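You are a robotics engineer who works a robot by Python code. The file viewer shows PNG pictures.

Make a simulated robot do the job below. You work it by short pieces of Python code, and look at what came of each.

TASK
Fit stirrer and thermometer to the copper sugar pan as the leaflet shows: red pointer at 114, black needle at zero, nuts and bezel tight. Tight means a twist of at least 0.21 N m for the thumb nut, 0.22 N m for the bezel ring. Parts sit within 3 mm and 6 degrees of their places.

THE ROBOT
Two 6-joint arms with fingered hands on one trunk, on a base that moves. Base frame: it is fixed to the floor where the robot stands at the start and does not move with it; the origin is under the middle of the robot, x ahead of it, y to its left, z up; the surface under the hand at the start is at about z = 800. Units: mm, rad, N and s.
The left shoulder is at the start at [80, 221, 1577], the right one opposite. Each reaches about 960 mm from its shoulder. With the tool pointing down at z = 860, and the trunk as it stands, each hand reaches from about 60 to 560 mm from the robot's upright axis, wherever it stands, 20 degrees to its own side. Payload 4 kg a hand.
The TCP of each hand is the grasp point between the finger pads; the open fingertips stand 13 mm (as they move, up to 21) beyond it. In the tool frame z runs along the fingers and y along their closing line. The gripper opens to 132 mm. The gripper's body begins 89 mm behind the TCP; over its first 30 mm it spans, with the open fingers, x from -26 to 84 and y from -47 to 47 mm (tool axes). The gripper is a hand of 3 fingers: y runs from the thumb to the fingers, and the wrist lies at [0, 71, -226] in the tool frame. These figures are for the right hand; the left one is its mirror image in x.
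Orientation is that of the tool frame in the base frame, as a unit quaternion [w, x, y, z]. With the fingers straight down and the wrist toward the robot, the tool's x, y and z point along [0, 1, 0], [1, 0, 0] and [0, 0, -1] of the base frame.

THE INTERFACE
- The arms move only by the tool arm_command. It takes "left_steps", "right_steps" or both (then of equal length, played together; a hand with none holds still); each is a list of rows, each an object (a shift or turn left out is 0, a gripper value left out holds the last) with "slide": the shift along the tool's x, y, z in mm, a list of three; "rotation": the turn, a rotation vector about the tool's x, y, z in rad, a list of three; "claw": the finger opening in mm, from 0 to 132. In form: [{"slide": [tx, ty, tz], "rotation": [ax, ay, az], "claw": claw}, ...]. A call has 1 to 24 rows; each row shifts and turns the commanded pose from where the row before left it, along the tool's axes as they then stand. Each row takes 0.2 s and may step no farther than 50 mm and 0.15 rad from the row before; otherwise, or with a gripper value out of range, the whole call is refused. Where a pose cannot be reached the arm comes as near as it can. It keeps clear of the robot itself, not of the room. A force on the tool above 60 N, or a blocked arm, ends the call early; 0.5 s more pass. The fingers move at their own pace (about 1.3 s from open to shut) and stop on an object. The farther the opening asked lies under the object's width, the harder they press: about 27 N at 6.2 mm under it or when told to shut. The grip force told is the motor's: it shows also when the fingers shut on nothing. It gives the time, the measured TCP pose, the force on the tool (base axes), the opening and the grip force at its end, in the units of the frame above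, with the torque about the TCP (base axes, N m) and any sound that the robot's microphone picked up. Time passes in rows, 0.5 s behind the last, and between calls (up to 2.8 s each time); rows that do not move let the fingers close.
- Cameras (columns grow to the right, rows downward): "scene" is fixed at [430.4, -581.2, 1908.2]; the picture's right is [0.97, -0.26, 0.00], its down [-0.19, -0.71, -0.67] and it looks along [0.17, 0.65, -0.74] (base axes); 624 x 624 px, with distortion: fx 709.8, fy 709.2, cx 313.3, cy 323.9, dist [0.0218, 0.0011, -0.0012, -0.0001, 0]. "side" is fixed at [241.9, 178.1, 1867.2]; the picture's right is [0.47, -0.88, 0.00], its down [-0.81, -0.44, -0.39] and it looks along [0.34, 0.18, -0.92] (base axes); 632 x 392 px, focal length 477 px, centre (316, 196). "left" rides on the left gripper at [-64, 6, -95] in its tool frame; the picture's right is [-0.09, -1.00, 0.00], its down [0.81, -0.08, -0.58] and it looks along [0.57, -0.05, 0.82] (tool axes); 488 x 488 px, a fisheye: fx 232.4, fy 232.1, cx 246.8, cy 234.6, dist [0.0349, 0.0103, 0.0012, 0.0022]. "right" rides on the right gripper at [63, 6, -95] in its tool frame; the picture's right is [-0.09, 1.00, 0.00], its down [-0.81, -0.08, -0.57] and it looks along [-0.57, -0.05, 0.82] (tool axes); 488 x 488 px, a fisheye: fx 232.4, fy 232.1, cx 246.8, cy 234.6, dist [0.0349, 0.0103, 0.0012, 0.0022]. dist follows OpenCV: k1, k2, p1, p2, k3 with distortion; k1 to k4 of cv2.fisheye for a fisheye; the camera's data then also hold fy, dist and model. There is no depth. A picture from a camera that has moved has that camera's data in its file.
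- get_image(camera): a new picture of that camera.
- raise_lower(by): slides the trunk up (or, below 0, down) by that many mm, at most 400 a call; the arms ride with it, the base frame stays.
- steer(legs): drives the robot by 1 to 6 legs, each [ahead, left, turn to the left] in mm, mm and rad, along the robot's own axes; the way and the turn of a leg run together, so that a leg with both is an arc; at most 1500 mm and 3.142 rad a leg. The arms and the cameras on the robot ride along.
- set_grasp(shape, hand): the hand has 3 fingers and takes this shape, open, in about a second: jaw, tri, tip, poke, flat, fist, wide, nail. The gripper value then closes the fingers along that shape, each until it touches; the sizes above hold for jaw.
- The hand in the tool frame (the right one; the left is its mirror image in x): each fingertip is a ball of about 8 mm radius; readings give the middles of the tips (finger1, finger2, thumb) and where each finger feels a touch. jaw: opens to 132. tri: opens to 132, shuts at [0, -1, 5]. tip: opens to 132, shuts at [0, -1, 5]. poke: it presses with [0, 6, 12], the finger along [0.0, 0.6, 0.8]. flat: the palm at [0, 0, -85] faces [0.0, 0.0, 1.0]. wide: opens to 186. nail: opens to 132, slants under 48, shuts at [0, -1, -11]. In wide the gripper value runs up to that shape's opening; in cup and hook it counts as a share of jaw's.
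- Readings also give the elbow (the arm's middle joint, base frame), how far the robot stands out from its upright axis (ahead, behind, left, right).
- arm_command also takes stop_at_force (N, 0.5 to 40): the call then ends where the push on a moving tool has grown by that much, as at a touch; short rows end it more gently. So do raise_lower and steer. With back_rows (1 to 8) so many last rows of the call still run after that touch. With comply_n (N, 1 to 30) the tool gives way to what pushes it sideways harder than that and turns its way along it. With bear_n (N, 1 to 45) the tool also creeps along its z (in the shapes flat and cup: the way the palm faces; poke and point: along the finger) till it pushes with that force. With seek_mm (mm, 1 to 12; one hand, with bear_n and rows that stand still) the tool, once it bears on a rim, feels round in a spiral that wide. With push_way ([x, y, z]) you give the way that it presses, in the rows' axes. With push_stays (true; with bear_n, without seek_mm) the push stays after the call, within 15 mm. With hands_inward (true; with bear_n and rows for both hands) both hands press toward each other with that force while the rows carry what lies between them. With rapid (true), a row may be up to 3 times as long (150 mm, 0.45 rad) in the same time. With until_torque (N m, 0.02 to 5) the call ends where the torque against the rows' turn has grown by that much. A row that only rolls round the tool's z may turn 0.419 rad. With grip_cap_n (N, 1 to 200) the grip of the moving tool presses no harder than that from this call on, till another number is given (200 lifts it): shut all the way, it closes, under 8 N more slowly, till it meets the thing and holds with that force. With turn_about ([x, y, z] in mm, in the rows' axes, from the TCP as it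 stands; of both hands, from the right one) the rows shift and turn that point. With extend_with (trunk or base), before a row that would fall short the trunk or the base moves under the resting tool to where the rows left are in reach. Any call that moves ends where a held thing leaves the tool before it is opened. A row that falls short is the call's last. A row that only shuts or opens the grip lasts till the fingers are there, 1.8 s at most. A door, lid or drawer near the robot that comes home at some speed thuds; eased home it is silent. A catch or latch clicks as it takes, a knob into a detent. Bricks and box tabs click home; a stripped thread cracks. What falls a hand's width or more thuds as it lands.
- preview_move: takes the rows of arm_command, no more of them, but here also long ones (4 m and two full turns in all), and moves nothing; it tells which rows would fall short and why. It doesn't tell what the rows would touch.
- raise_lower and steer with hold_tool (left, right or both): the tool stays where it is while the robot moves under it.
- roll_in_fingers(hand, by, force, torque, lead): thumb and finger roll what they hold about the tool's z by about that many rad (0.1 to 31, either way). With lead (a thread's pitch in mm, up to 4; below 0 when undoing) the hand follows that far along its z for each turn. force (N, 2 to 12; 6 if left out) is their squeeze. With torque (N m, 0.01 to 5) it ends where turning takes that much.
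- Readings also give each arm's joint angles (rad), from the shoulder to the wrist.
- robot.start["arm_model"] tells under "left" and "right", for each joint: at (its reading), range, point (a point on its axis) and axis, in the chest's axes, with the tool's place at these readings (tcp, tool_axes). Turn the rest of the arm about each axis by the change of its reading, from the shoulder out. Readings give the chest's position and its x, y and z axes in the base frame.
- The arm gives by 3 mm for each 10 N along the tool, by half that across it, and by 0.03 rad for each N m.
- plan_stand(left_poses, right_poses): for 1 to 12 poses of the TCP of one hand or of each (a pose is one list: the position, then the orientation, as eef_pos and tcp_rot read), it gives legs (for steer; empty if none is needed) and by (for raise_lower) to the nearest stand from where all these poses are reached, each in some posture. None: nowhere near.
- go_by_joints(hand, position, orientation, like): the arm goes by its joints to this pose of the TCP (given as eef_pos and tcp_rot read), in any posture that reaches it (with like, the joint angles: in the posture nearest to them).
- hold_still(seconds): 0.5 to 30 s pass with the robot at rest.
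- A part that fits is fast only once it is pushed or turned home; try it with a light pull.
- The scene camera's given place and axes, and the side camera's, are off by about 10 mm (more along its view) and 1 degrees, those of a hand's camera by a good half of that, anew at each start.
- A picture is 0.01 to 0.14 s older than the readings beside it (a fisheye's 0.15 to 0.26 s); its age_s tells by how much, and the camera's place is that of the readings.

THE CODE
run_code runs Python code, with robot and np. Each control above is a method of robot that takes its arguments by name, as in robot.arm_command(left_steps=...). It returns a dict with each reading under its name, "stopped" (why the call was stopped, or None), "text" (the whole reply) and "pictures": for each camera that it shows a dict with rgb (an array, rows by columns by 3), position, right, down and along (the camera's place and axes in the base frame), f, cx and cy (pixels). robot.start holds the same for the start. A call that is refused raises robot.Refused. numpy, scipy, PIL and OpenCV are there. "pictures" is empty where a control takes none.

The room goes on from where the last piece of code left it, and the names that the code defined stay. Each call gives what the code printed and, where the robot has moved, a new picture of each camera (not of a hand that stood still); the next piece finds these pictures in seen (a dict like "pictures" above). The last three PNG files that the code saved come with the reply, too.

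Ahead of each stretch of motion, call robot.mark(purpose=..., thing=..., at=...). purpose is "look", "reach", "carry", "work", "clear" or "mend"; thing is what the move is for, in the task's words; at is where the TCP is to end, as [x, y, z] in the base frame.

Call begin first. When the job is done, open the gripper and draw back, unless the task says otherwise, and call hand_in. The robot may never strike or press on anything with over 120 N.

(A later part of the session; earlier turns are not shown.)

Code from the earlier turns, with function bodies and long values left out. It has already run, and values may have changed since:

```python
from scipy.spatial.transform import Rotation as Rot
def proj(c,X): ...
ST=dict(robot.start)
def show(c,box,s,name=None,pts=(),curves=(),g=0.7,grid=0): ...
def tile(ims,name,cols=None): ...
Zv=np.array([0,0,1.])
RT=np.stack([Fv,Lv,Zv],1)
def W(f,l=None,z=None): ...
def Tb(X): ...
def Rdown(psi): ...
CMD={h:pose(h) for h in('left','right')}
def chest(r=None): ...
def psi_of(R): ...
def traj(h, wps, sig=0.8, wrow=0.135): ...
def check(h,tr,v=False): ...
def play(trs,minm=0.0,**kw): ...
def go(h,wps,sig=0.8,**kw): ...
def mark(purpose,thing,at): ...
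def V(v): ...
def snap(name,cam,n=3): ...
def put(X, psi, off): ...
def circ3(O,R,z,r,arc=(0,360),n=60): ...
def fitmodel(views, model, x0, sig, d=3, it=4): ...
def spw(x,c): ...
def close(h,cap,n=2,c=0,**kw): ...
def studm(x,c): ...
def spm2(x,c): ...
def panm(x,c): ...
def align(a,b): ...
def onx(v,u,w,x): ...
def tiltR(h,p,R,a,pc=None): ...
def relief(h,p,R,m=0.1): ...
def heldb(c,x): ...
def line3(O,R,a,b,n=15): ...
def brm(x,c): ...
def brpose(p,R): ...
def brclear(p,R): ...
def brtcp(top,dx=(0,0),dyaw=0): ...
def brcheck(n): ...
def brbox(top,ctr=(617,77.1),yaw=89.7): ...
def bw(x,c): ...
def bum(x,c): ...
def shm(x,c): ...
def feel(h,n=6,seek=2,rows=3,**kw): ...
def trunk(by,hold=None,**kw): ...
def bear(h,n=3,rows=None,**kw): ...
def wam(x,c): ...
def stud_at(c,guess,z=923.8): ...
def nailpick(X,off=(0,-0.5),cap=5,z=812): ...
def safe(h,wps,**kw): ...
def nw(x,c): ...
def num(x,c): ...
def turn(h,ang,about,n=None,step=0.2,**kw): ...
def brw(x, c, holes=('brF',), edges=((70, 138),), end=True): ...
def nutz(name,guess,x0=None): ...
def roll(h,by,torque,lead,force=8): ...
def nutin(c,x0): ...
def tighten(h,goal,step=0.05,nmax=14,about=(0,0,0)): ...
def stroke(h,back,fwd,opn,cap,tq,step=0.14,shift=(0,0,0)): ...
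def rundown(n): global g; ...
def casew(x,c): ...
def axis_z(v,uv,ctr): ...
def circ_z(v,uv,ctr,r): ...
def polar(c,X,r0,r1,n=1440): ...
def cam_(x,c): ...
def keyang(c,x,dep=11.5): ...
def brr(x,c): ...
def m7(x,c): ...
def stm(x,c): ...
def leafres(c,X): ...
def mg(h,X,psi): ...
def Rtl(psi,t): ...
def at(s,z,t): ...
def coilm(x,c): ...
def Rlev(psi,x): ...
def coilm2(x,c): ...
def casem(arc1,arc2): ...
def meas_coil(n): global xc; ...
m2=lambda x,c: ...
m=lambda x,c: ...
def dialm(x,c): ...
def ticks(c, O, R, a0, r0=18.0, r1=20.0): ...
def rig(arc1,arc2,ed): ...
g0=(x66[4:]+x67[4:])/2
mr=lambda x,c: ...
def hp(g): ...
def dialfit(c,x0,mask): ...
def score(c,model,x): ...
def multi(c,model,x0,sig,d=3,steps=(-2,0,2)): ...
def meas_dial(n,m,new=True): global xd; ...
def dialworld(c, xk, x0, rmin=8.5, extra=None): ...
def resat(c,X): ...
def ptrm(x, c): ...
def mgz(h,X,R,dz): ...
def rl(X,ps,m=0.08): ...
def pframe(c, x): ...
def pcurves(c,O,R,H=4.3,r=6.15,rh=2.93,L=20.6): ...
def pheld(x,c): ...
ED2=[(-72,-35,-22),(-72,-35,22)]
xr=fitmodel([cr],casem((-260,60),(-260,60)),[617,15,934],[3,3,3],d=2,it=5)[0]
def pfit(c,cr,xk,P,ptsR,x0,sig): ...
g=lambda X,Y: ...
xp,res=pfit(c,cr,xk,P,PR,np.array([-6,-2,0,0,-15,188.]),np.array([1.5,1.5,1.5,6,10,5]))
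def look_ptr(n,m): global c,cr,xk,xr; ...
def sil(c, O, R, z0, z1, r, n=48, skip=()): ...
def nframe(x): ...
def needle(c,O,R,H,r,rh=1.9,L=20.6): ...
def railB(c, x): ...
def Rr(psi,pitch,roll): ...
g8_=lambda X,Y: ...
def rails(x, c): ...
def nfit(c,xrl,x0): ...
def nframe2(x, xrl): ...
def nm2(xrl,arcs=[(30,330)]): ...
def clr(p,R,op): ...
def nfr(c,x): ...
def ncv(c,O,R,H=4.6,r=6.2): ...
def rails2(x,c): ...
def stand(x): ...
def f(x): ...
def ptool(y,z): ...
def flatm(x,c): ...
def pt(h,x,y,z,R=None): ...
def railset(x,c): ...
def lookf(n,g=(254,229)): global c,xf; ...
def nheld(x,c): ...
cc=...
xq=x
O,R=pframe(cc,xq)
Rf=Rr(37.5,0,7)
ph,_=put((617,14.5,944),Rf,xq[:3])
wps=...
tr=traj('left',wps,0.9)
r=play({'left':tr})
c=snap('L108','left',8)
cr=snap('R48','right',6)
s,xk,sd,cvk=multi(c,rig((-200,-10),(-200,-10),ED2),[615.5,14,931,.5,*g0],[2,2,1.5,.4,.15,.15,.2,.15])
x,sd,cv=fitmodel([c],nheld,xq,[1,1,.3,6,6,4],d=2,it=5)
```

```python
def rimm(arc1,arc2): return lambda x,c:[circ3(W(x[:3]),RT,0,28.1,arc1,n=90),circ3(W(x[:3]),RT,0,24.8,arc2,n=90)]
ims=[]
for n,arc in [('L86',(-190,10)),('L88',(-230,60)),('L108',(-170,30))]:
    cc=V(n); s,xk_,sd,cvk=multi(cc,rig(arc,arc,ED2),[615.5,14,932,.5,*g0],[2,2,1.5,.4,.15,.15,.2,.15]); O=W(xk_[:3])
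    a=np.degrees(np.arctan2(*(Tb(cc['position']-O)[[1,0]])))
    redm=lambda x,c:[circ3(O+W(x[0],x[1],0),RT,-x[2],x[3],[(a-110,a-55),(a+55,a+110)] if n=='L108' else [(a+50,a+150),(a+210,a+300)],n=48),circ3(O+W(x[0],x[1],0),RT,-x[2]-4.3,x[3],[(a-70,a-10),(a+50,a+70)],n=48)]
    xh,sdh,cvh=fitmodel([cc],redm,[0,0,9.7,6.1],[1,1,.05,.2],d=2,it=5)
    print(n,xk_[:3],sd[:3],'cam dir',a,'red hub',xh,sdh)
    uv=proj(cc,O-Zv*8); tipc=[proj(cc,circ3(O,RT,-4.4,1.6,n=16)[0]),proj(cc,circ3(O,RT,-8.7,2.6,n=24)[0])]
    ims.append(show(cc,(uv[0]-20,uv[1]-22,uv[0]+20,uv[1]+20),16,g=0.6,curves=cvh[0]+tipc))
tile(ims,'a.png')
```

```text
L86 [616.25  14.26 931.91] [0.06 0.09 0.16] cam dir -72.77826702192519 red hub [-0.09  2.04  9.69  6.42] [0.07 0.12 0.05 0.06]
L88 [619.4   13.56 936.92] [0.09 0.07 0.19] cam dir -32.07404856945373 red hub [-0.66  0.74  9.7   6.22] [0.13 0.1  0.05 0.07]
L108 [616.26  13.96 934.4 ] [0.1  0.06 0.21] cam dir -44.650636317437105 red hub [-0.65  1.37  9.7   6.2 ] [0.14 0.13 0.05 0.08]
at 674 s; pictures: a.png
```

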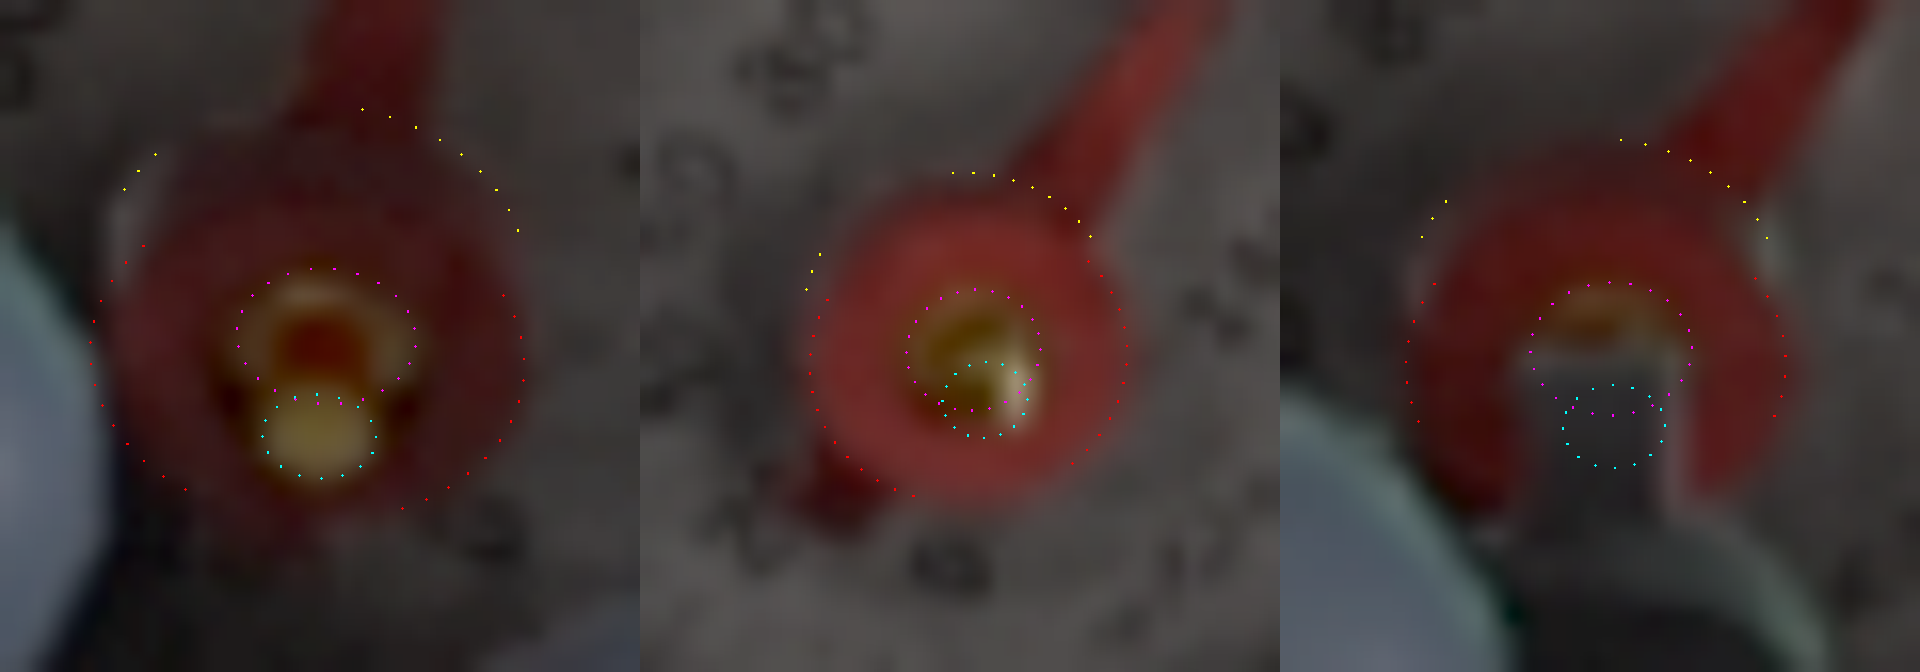

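```python
def nheld(x,c):
    O,R=pframe(c,x); H=4.3; r=6.05
    return [circ3(O,R,-H,r,[(150,290),(22,58)],n=60),circ3(O,R,0,r,[(207,262),(138,153)],n=60),line3(O,R,(-10.75,-1.3,0),(-10.75,1.3,0),4),line3(O,R,(-10.2,2.0,-1.0),(-6.8,2.0,-1.0),5),line3(O,R,(-10.2,-2.0,-0.6),(-6.8,-2.0,-0.6),5),line3(O,R,(7.5,1.75,-1),(10,1.5,-1),4)]
def lookn(n,m,arc=(-170,30),new=True):
    global c,cr,xk,xr,xq,On_,Rn_,dT
    if new: c=snap('L%d'%n,'left',8); cr=snap('R%d'%m,'right',6)
    s,xk,sd,cvk=multi(c,rig(arc,arc,ED2),[615.5,14,932.5,.5,*g0],[2,2,2,.4,.15,.15,.2,.15]); O=W(xk[:3])
    xq,sdq,cv=fitmodel([c],nheld,xq,[.7,.7,.3,5,5,4],d=2,it=5)
    On_,Rn_=pframe(c,xq); dT=Tb(On_-O); ray_=(On_-c['position'])/np.linalg.norm(On_-c['position'])
    print('rim',xk[:3].round(2),sd[:3].round(2),'held',xq.round(2),sdq.round(2))
    print('hub bottom - rim centre',dT.round(2),'tool axes',((On_-O)@Rdown(psi_of(c['tool'][1]))).round(2),'up',Tb(-Rn_[:,2]).round(3),'heading %.1f'%np.degrees(np.arctan2(*Tb(Rn_[:,0])[[1,0]])))
    print('px hole',proj(c,On_).round(2),'px tip',proj(c,O-Zv*4.2).round(2))
    xr=fitmodel([cr],casem((-170,-10),(-170,-10)),xr,[1,.5,.5],d=2,it=4)[0]
    ex=[proj(c,circ3(On_,Rn_,0,1.8,n=16)[0]),proj(c,circ3(O,RT,-4.2,1.6,n=16)[0])]
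    Or=W(xr)+On_-O; cvr=[proj(cr,a) for a in [circ3(Or,Rn_,0,6.05,n=30)[0],circ3(Or,Rn_,-4.3,6.05,n=30)[0],np.r_[line3(Or,Rn_,(-10.75,-2,0),(-10.75,2,0),4)[0],line3(Or,Rn_,(6,0,-1),(20,0,-1),8)[0]],circ3(W(xr),RT,-8.2,6.1,n=30)[0]]]
    tile([show(c,(228,183,288,258),12,curves=cv[0]+ex,g=0.4),show(cr,(274,283,314,328),20,curves=cvr,g=0.5)],'a.png')
    show(c,(185,140,335,290),6,'b.png',curves=cvk[0],g=0.5)
xq=np.array([-6.8,-2.3,-1.2,2,0,-9.]); lookn(108,48,new=False)
```

```text
rim [616.27  13.97 934.44] [0.1  0.06 0.21] held [ -6.92  -2.34  -1.4    1.86  -0.85 -10.34] [0.24 0.12 0.27 1.54 1.39 0.66]
hub bottom - rim centre [ 0.82 -0.43  9.64] tool axes [-0.85  0.39 -9.64] up [ 0.09 -0.07  0.99] heading 137.9
px hole [255.32 224.73] px tip [255.39 208.48]
at 674 s; pictures: a.png, b.png
```

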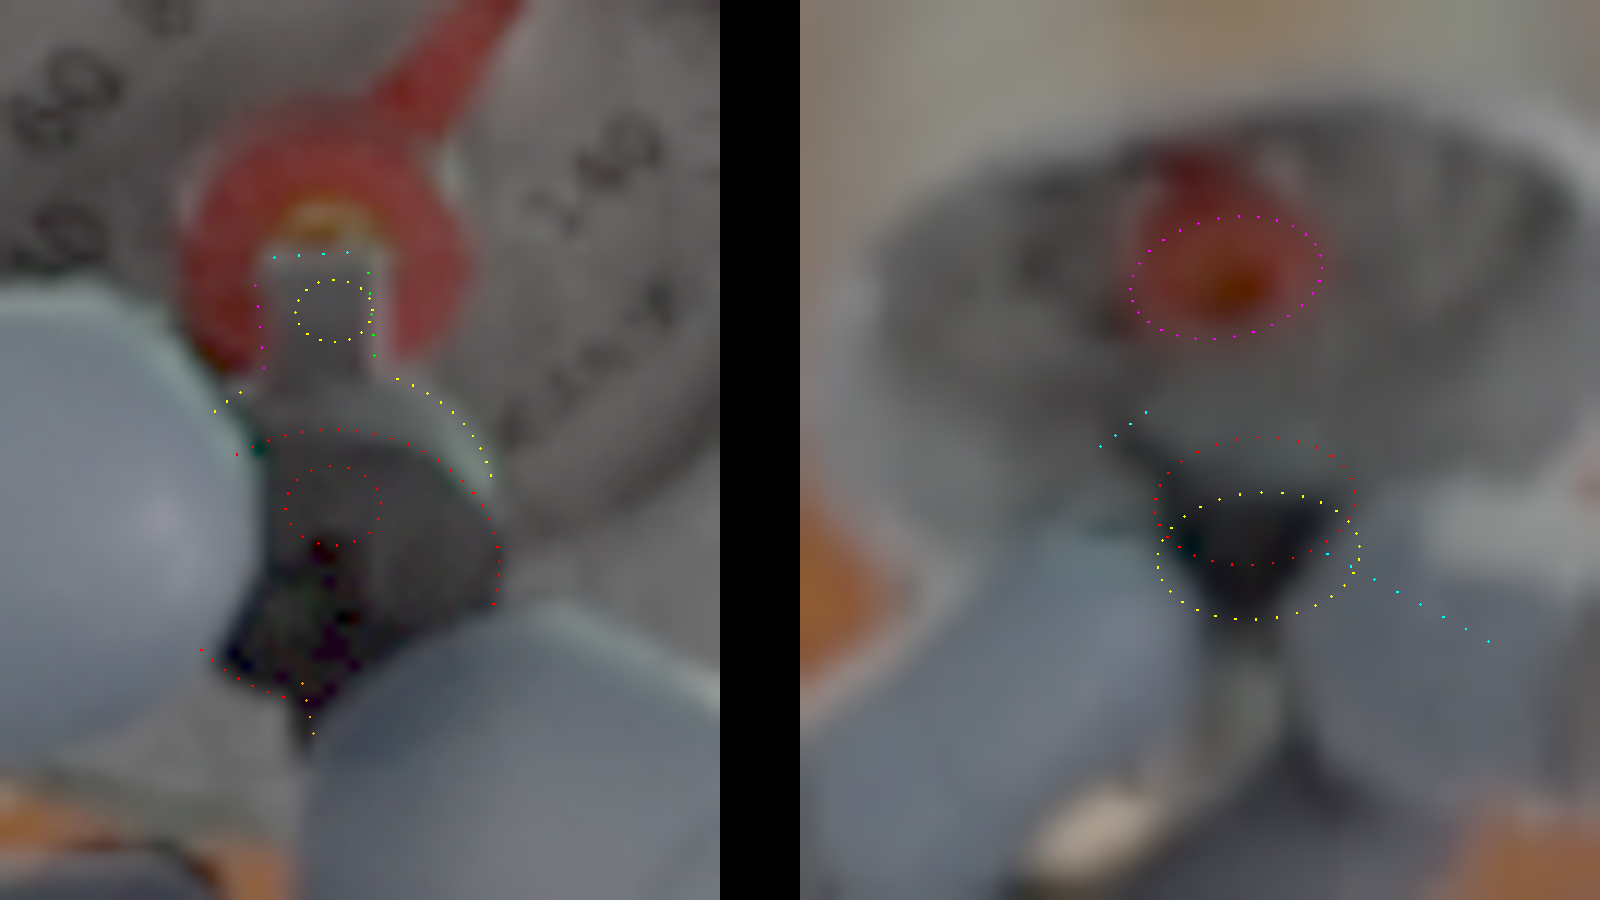

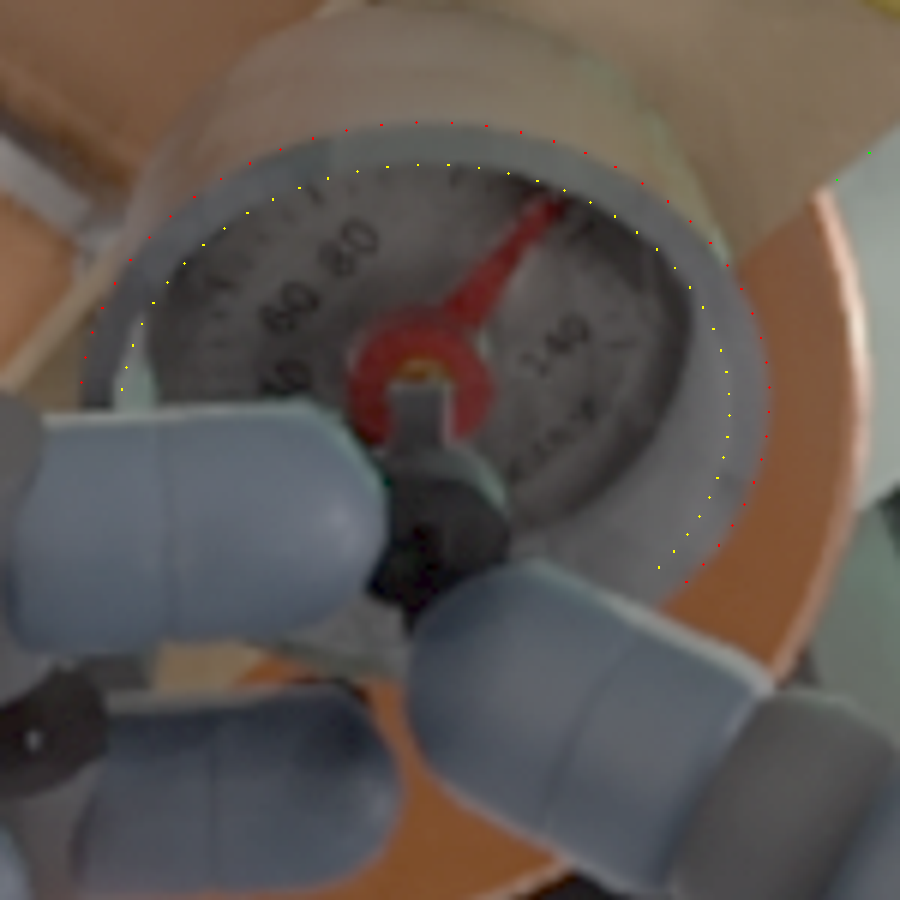

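```python
def depth_ok(R,off,tips=None,slopes=(29,29,50)):
    tips=np.array(tips if tips is not None else ST['left_fingertips']); t=np.radians(np.arange(0,360,2.)); ring=np.concatenate([np.stack([r_*np.cos(t),r_*np.sin(t),0*t],1) for r_ in(24.8,26.5,28.2)]); out=[]
    for k,(tp,sl) in enumerate(zip(tips,slopes)):
        sg=1 if k<2 else -1; d=np.array([0,sg*np.cos(np.radians(sl)),-np.sin(np.radians(sl))])
        for dep in np.arange(-3,20,0.1):
            X=(ring+Zv*dep)@R+off; v=X-tp; s_=np.clip(v@d,0,25); 
            if np.linalg.norm(v-s_[:,None]*d,axis=1).min()<8: break
        out.append(round(dep,1))
    return out
for pit,rol in [(0,0),(0,7),(-2,7),(-4,7),(-4,5),(-6,4),(-2,10),(-4,9)]: 
    R_=Rr(35,pit,rol); print(pit,rol,depth_ok(R_,xq[:3]),'tilt %.1f'%np.degrees(np.arccos(-pframe(dict(tool=(ph,R_)),xq)[1][2,2])),'margin %.2f'%mg('left',(615,21,927),R_)[0])
print('red',depth_ok(Rr(14,-3,10),xp[:3],[[-12.6,9.2,-10.5],[12.1,5.9,-10.9],[0.3,-9.6,-12.3]]))
R_=V('L86')['tool'][1]; print(np.degrees(Rot.from_matrix(Rdown(psi_of(R_)).T@R_).as_rotvec()),depth_ok(R_,xp[:3],[[-11.9,13.3,-9.9],[12.6,11.5,-10.1],[0.3,-13.0,-10.5]]), Tb(V('L86')['tool'][0]+R_@xp[:3]))
```

```text
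0 0 [np.float64(5.9), np.float64(3.1), np.float64(18.5)] tilt 2.0 margin 0.23
0 7 [np.float64(4.9), np.float64(6.2), np.float64(19.9)] tilt 6.4 margin 0.17
-2 7 [np.float64(5.8), np.float64(6.6), np.float64(18.7)] tilt 6.1 margin 0.18
-4 7 [np.float64(6.7), np.float64(7.1), np.float64(17.1)] tilt 6.5 margin 0.19
-4 5 [np.float64(7.1), np.float64(6.1), np.float64(16.8)] tilt 4.7 margin 0.21
-6 4 [np.float64(8.2), np.float64(6.0), np.float64(15.2)] tilt 5.2 margin 0.24
-2 10 [np.float64(5.2), np.float64(8.1), np.float64(19.1)] tilt 9.1 margin 0.16
-4 9 [np.float64(6.3), np.float64(8.1), np.float64(17.4)] tilt 8.4 margin 0.18
red [np.float64(8.4), np.float64(8.7), np.float64(18.5)]
[-3.48 10.3  -0.31] [np.float64(6.0), np.float64(6.6), np.float64(12.5)] [616.64  14.07 926.26]
at 674 s; pictures: none, as the robot has not moved
```

```python
Rf=Rr(35,-4,6)
pn,_=put(xk[:3]+np.array([0,0,-2.3]),Rf,xq[:3])
mark('carry','black needle',pn)
r=go('left',[(pn+Zv*4,Rf,4,0),(pn,Rf,2,0)],sig=0.5,stop_at_force=3); print(ST['left_fingertips'],r.get('left_touch'))
lookn(109,49,arc=(-150,35))
```

```text
left T [615.4  21.5 929.7] psi 34.7 tilt 7.0 d_cmd [ 1.2  0.4 -1.9] 0.2 deg F [ 0.1 -0.4 -0.7] Tq [0.02 0.   0.02] gap 1.5 grip 3.7
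[[-12.8, 10.0, -10.0], [12.1, 6.3, -11.4], [0.0, -9.6, -13.0]] [[-7.8, 4.8, -3.0], None, [-5.4, -7.4, -3.0]]
rim [616.42  13.76 933.27] [0.08 0.06 0.19] held [ -7.01  -2.58  -1.54   3.45  -0.29 -10.69] [0.23 0.12 0.27 1.65 1.52 0.68]
hub bottom - rim centre [-0.29 -0.03 -1.01] tool axes [ 0.14 -0.25  1.01] up [ 0.05 -0.09  0.99] heading 135.9
px hole [255.88 224.77] px tip [255.69 220.2 ]
at 676 s; pictures: scene, left, side, a.png, b.png
```

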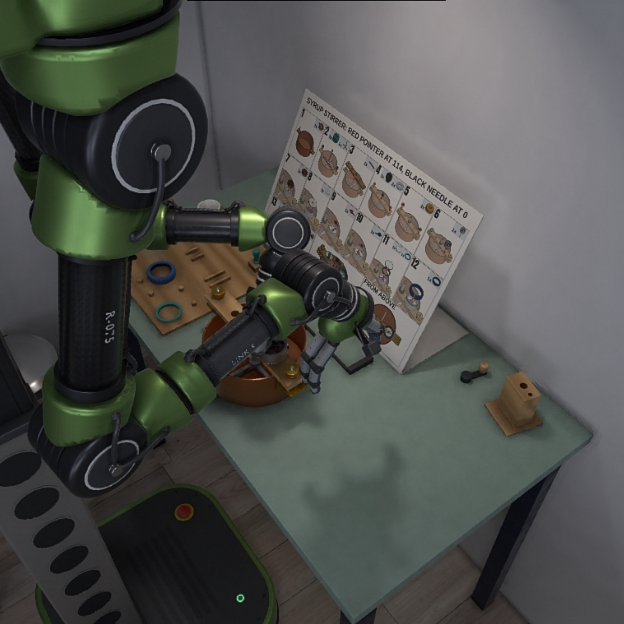

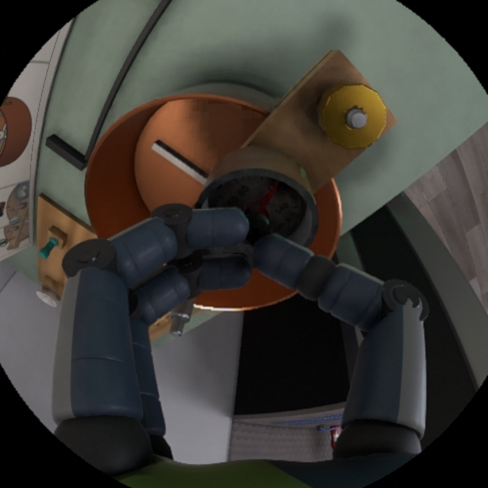

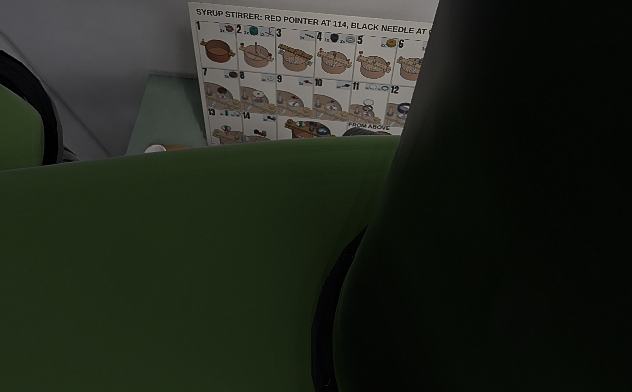

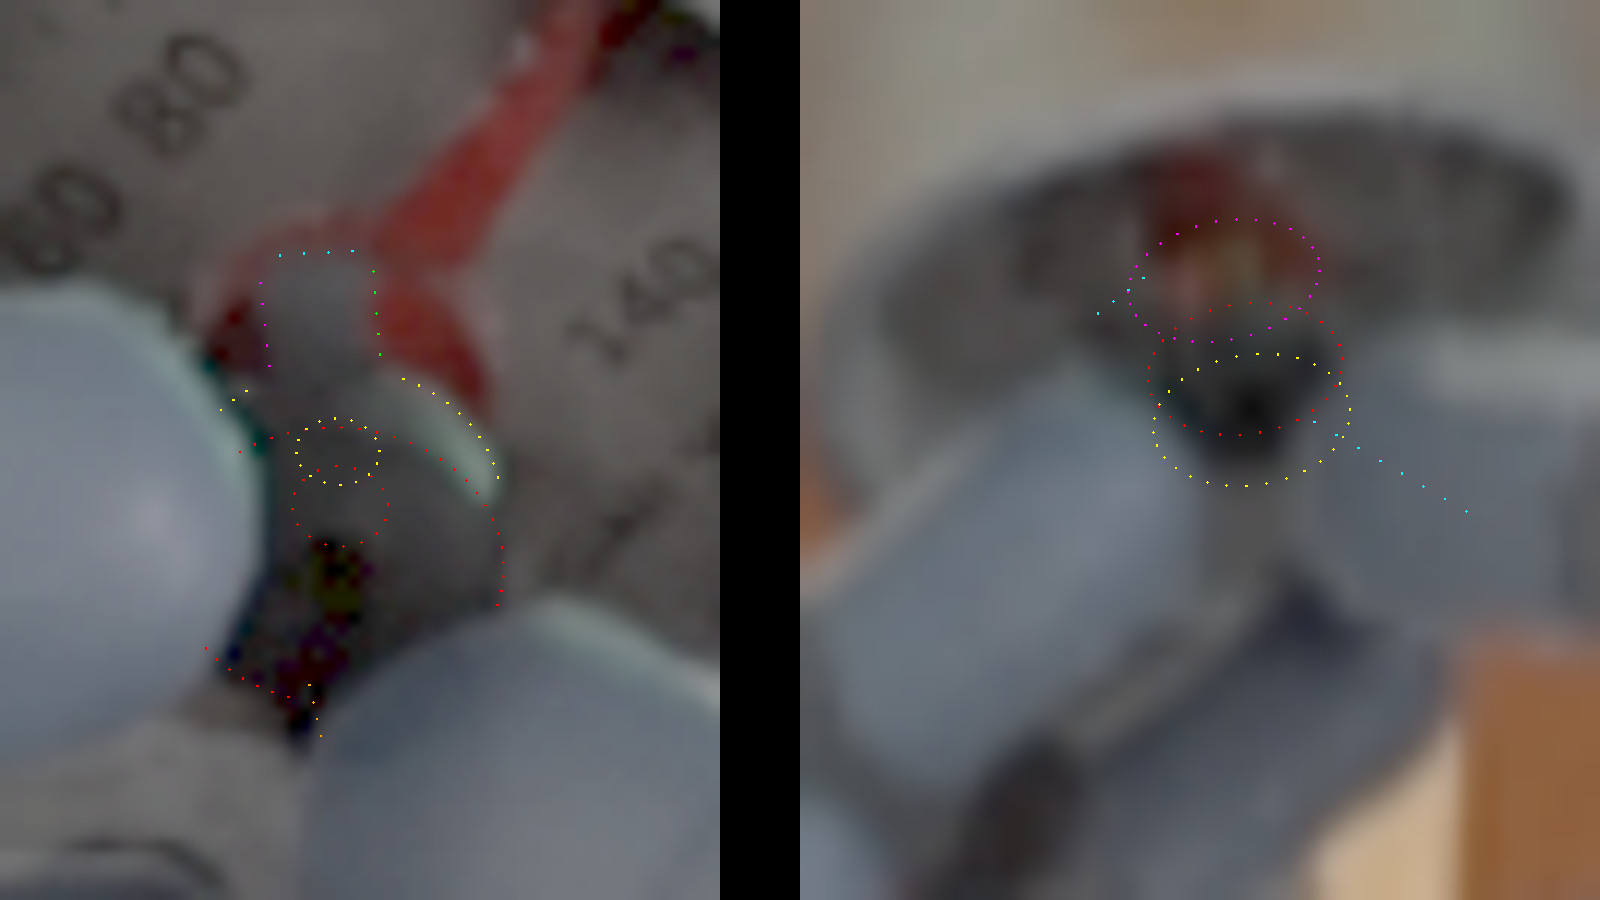

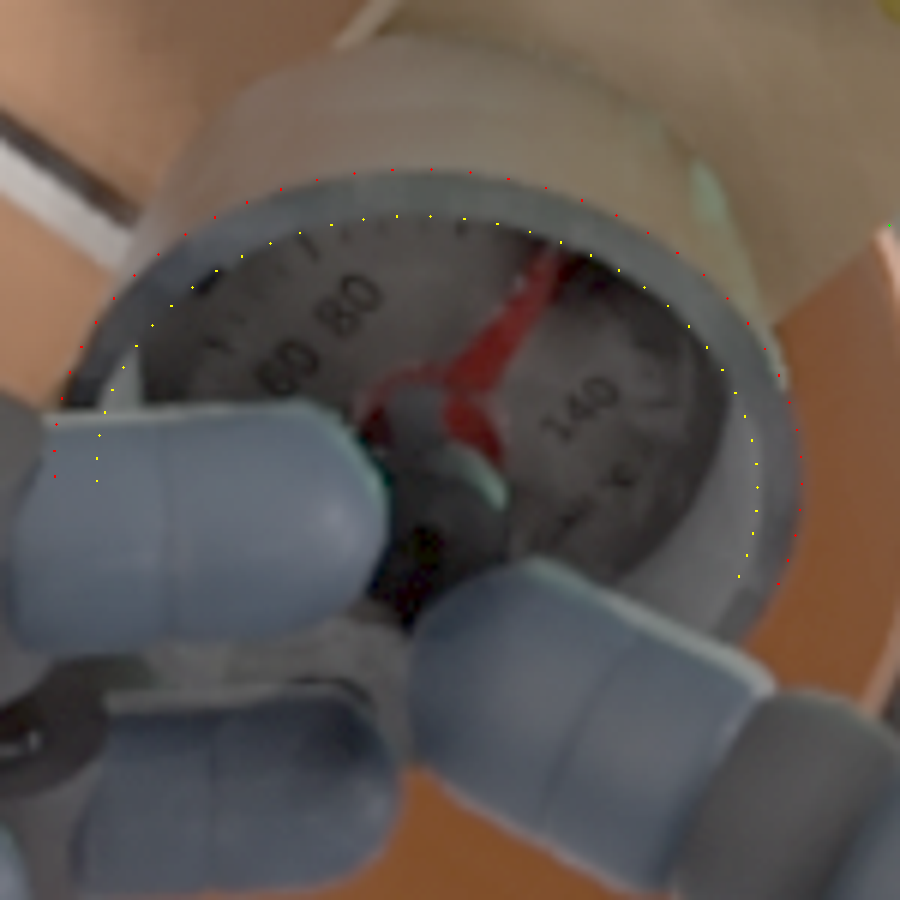

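```python
r=go('left',[(CMD['left'][0]+W(0.25,0.05,-3.2),Rf,1,0)],sig=0.3,stop_at_force=2.5); print(ST['left_fingertips'],r.get('left_touch'))
lookn(110,50,arc=(-140,35))
```

```text
left T [615.6  21.7 927.5] psi 34.7 tilt 7.0 d_cmd [ 1.2  0.5 -0.9] 0.2 deg F [ 0.9 -0.9  0. ] Tq [ 0.    0.03 -0.02] gap 1.5 grip 3.9
[[-12.8, 10.0, -10.0], [12.1, 6.3, -11.4], [0.0, -9.6, -13.0]] [[-6.8, 5.8, -3.2], None, [-5.0, -7.0, -2.8]]
rim [616.26  13.57 933.09] [0.08 0.07 0.19] held [ -7.08  -2.54  -1.65   2.02   0.33 -10.57] [0.24 0.12 0.27 1.75 1.67 0.73]
hub bottom - rim centre [ 0.2   0.18 -3.93] tool axes [0.03 0.27 3.93] up [ 0.04 -0.11  0.99] heading 135.8
px hole [255.81 224.76] px tip [256.43 224.4 ]
at 677 s; pictures: scene, side, a.png, b.png
```

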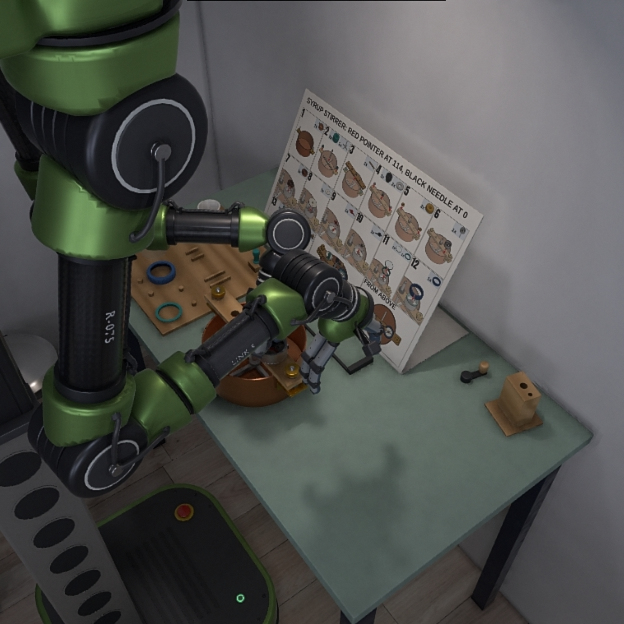

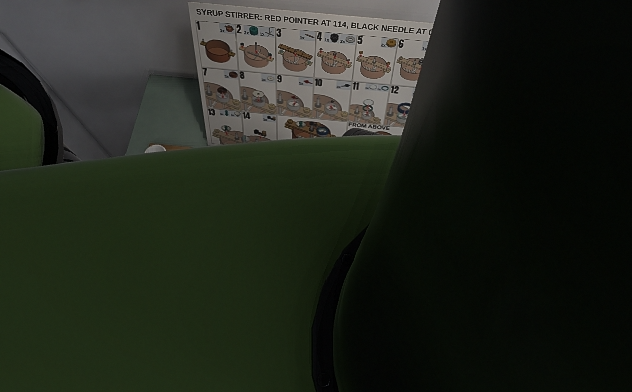

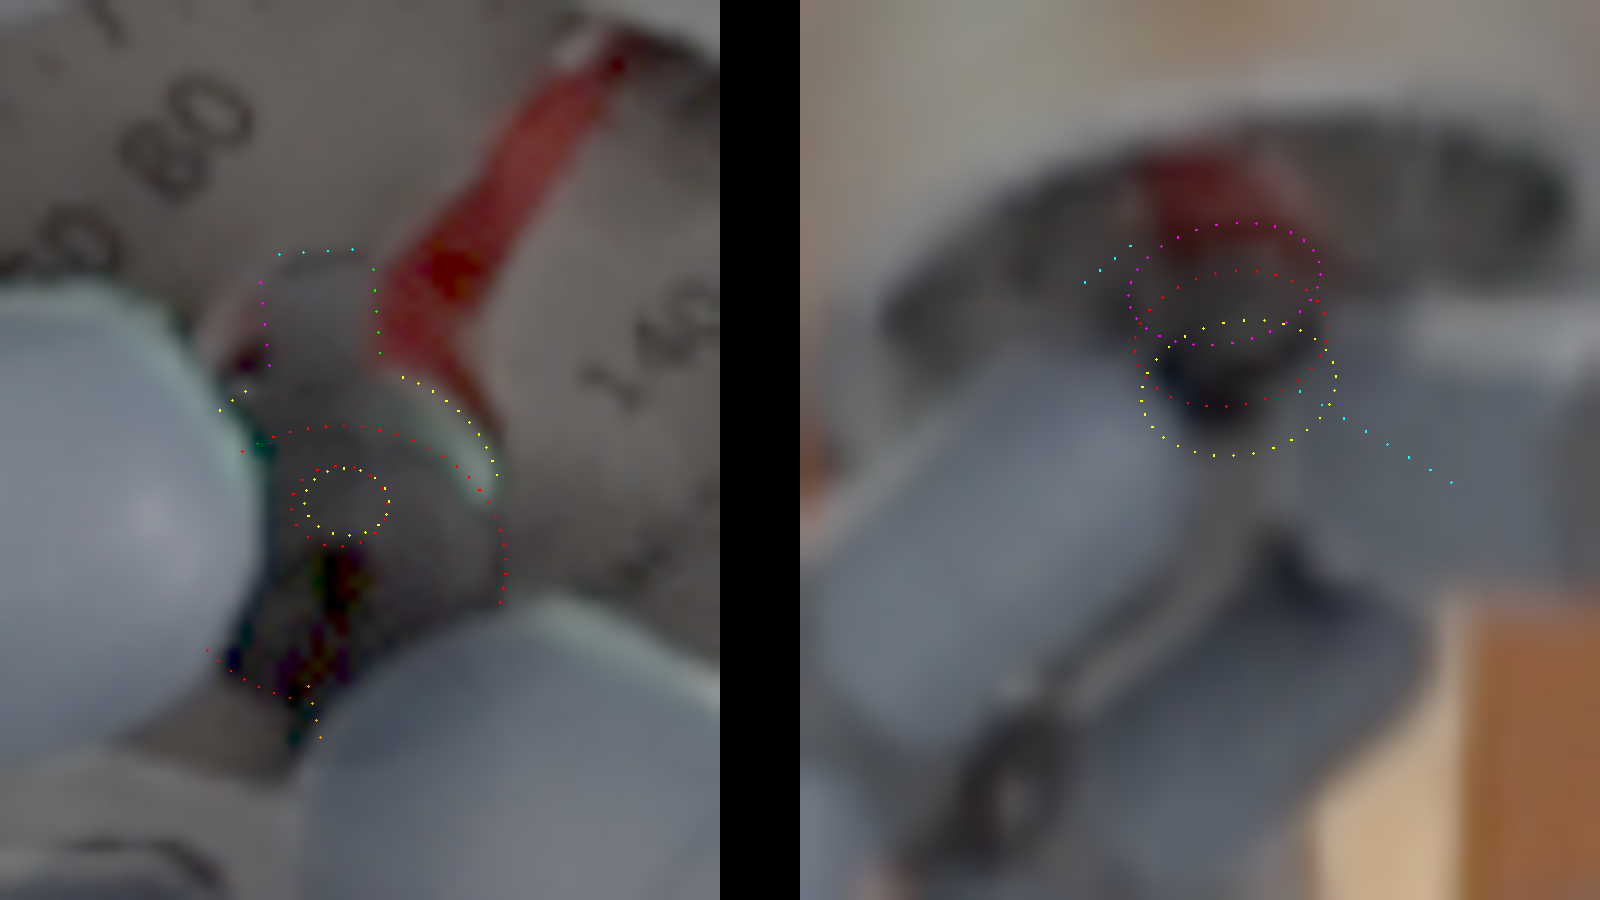

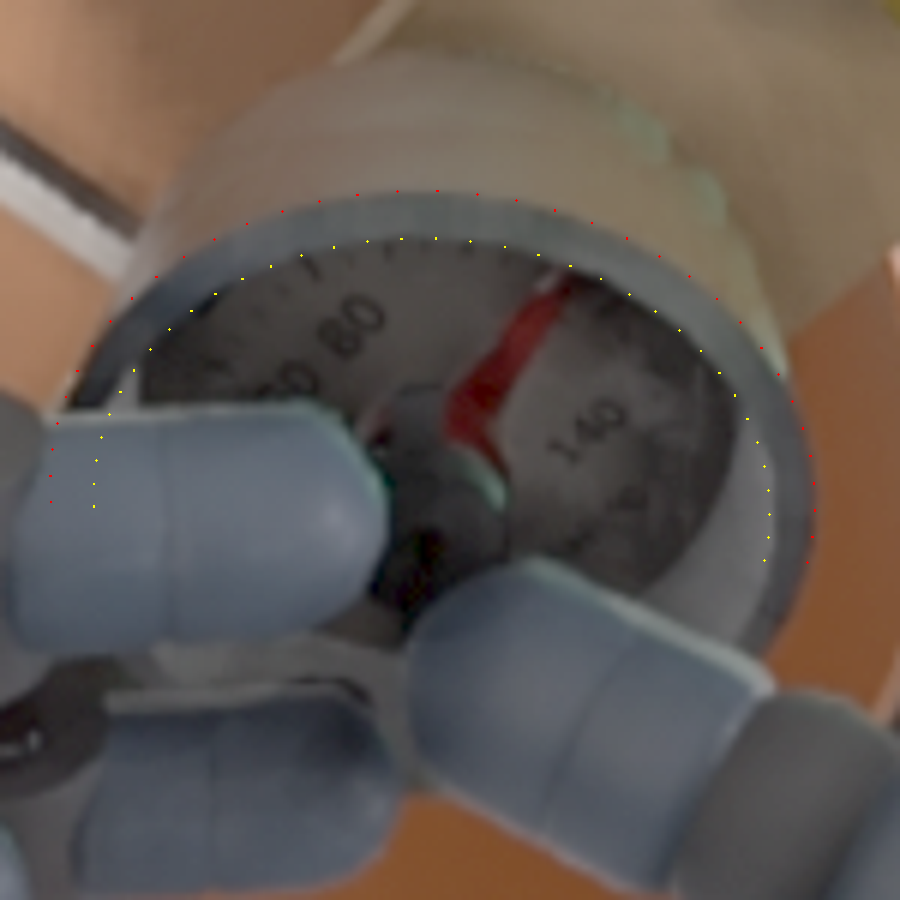

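```python
r=go('left',[(CMD['left'][0]+W(-0.2,-0.17,-1.4),Rf,0.5,0)],sig=0.3,stop_at_force=2.5); print(ST['left_fingertips'],r.get('left_touch'))
lookn(111,51,arc=(-140,35))
```

```text
left T [615.8  22.3 925.9] psi 34.7 tilt 7.0 d_cmd [ 1.5  1.4 -1.1] 0.2 deg F [-0.5  0.7  1.9] Tq [ 0.01 -0.03  0.03] gap 1.5 grip 4.0
[[-12.8, 10.0, -10.0], [12.1, 6.3, -11.4], [-0.2, -9.2, -11.8]] [[-9.2, 10.2, -4.6], None, [-5.5, -6.2, -2.6]]
rim [616.51  13.6  933.7 ] [0.07 0.07 0.19] held [-6.86 -2.55 -1.75  2.06  3.08 -8.67] [0.23 0.11 0.27 1.72 1.68 0.72]
hub bottom - rim centre [-0.39  0.14 -5.82] tool axes [ 0.33 -0.24  5.82] up [ 0.06 -0.15  0.99] heading 134.1
px hole [255.79 225.29] px tip [255.17 226.9 ]
at 678 s; pictures: scene, side, a.png, b.png
```

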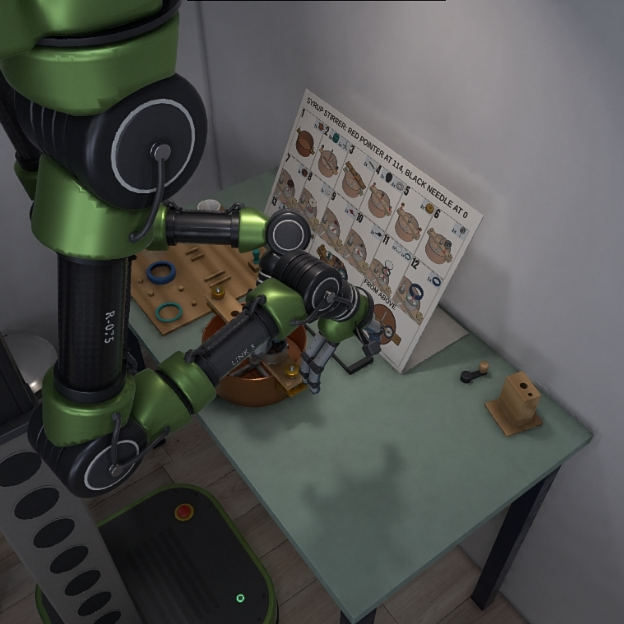

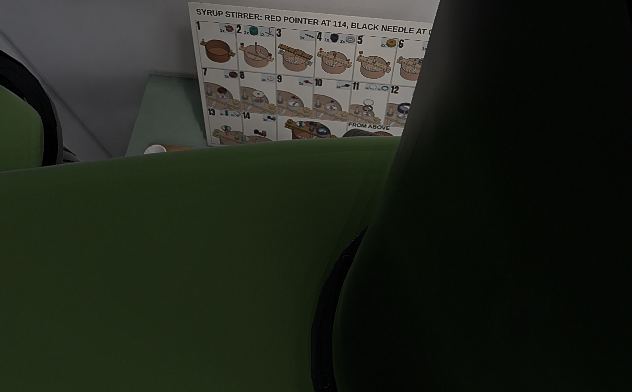

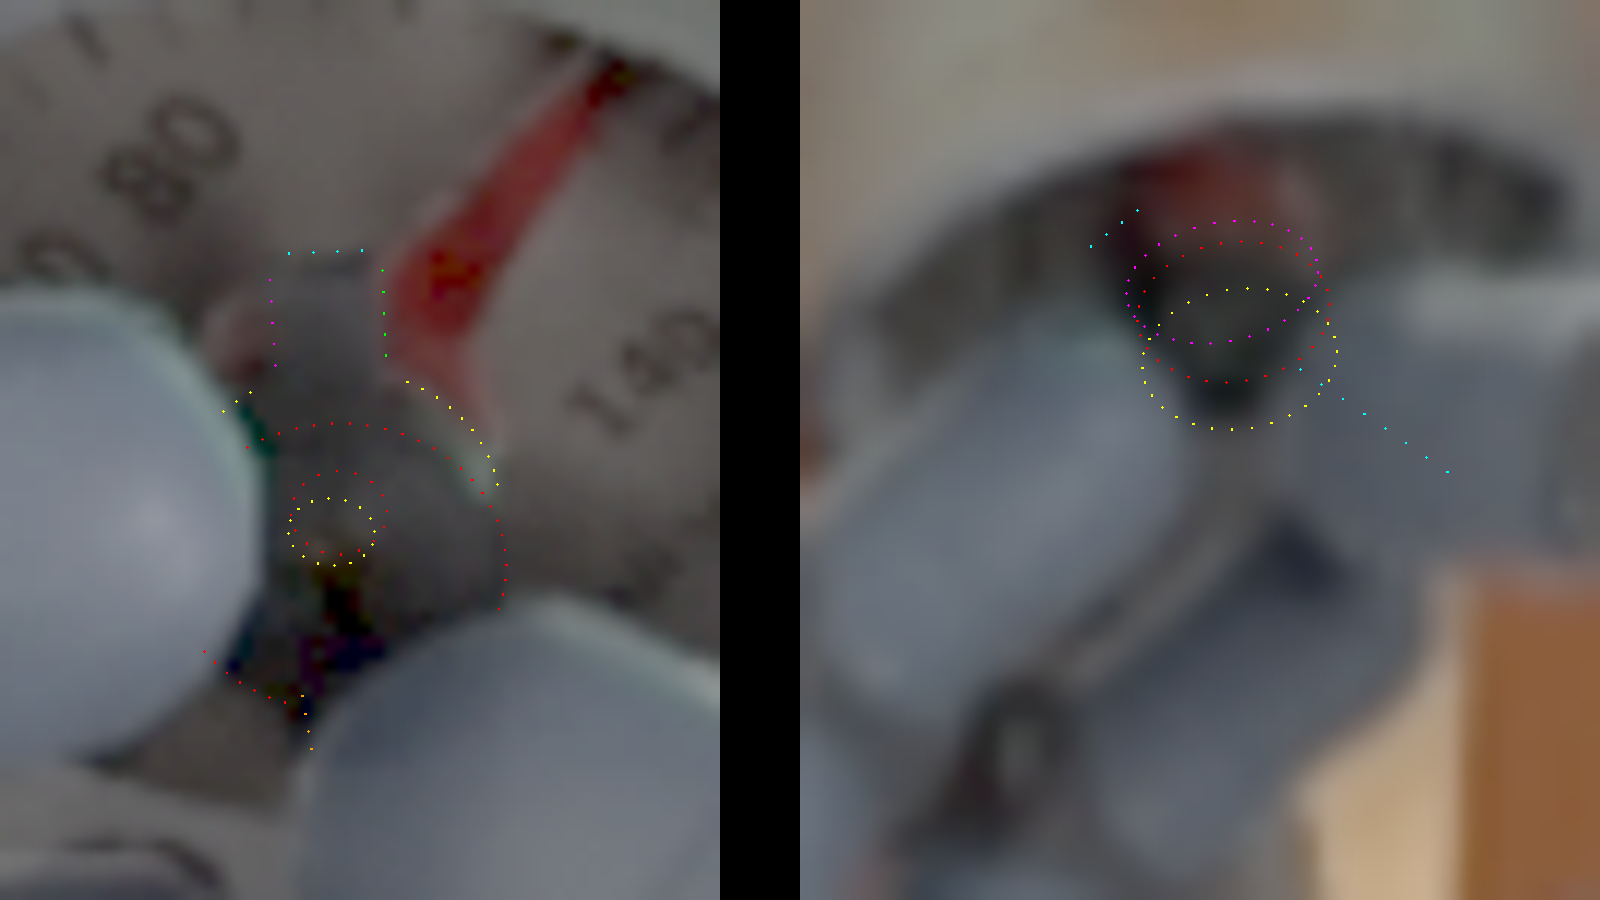

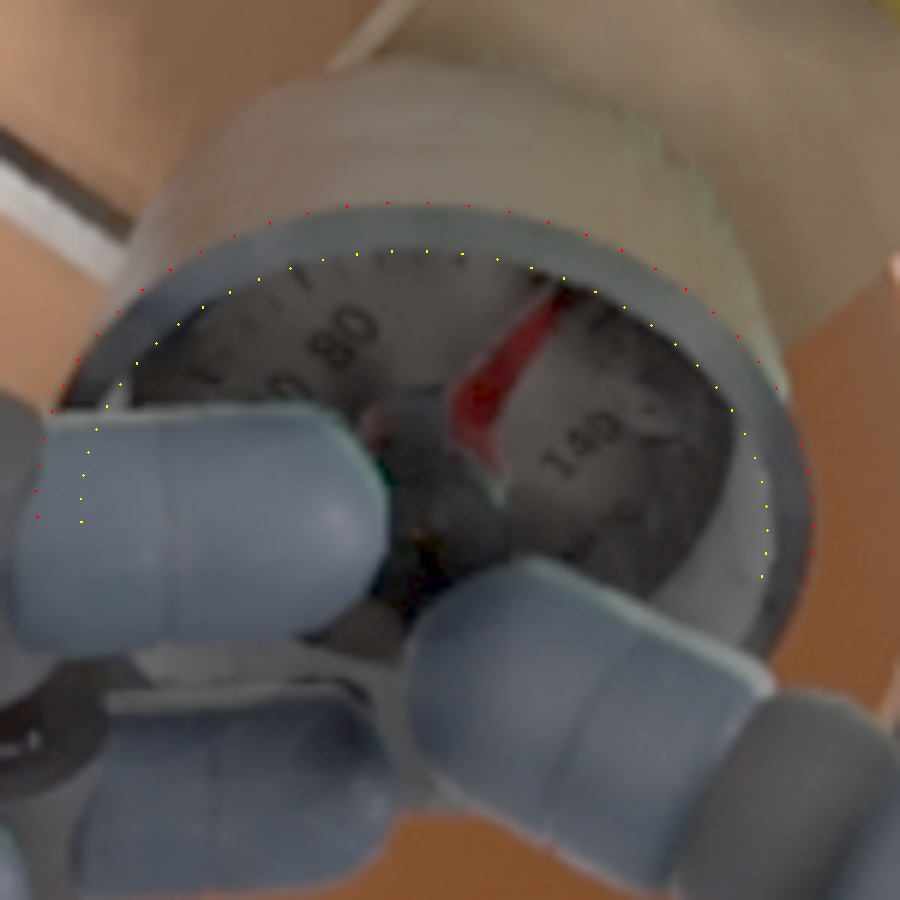

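```python
p,R=CMD['left']; hubp=p+R@xq[:3]; Rf2=Rr(35,-6.5,5.5)
print(depth_ok(Rf2,xq[:3]))
p1=hubp-Rf2@xq[:3]+W(0.3,-0.15,-0.8)
r=go('left',[(p1,Rf2,0.5,0)],sig=0.3,stop_at_force=2.5); print(ST['left_fingertips'],r.get('left_touch'))
lookn(112,52,arc=(-140,35))
```

```text
[np.float64(7.7), np.float64(6.5), np.float64(14.4)]
STOPPED: stopped in row 3 (left hand): the force on the tool changed by as much as was asked; the commanded pose now lies on the row's line, as far along as the tool got
left T [614.3  22.6 925. ] psi 34.9 tilt 8.3 d_cmd [0. 0. 0.] 0.0 deg F [-0.2  0.1  1.7] Tq [-0.01 -0.04  0.01] gap 1.7 grip 4.0
[[-12.8, 10.0, -10.0], [12.1, 6.3, -11.4], [0.2, -9.0, -12.8]] [[-9.9, 9.5, -4.0], None, [-5.1, -7.2, -3.2]]
rim [616.61  15.66 932.35] [0.07 0.07 0.18] held [ -6.3   -2.49  -1.82   2.29   3.62 -10.31] [0.24 0.13 0.28 1.93 1.89 0.76]
hub bottom - rim centre [-0.75  0.19 -6.42] tool axes [ 0.58 -0.51  6.42] up [ 0.04 -0.17  0.98] heading 136.2
px hole [255.53 226.41] px tip [254.13 228.32]
at 679 s; pictures: scene, side, a.png, b.png
```

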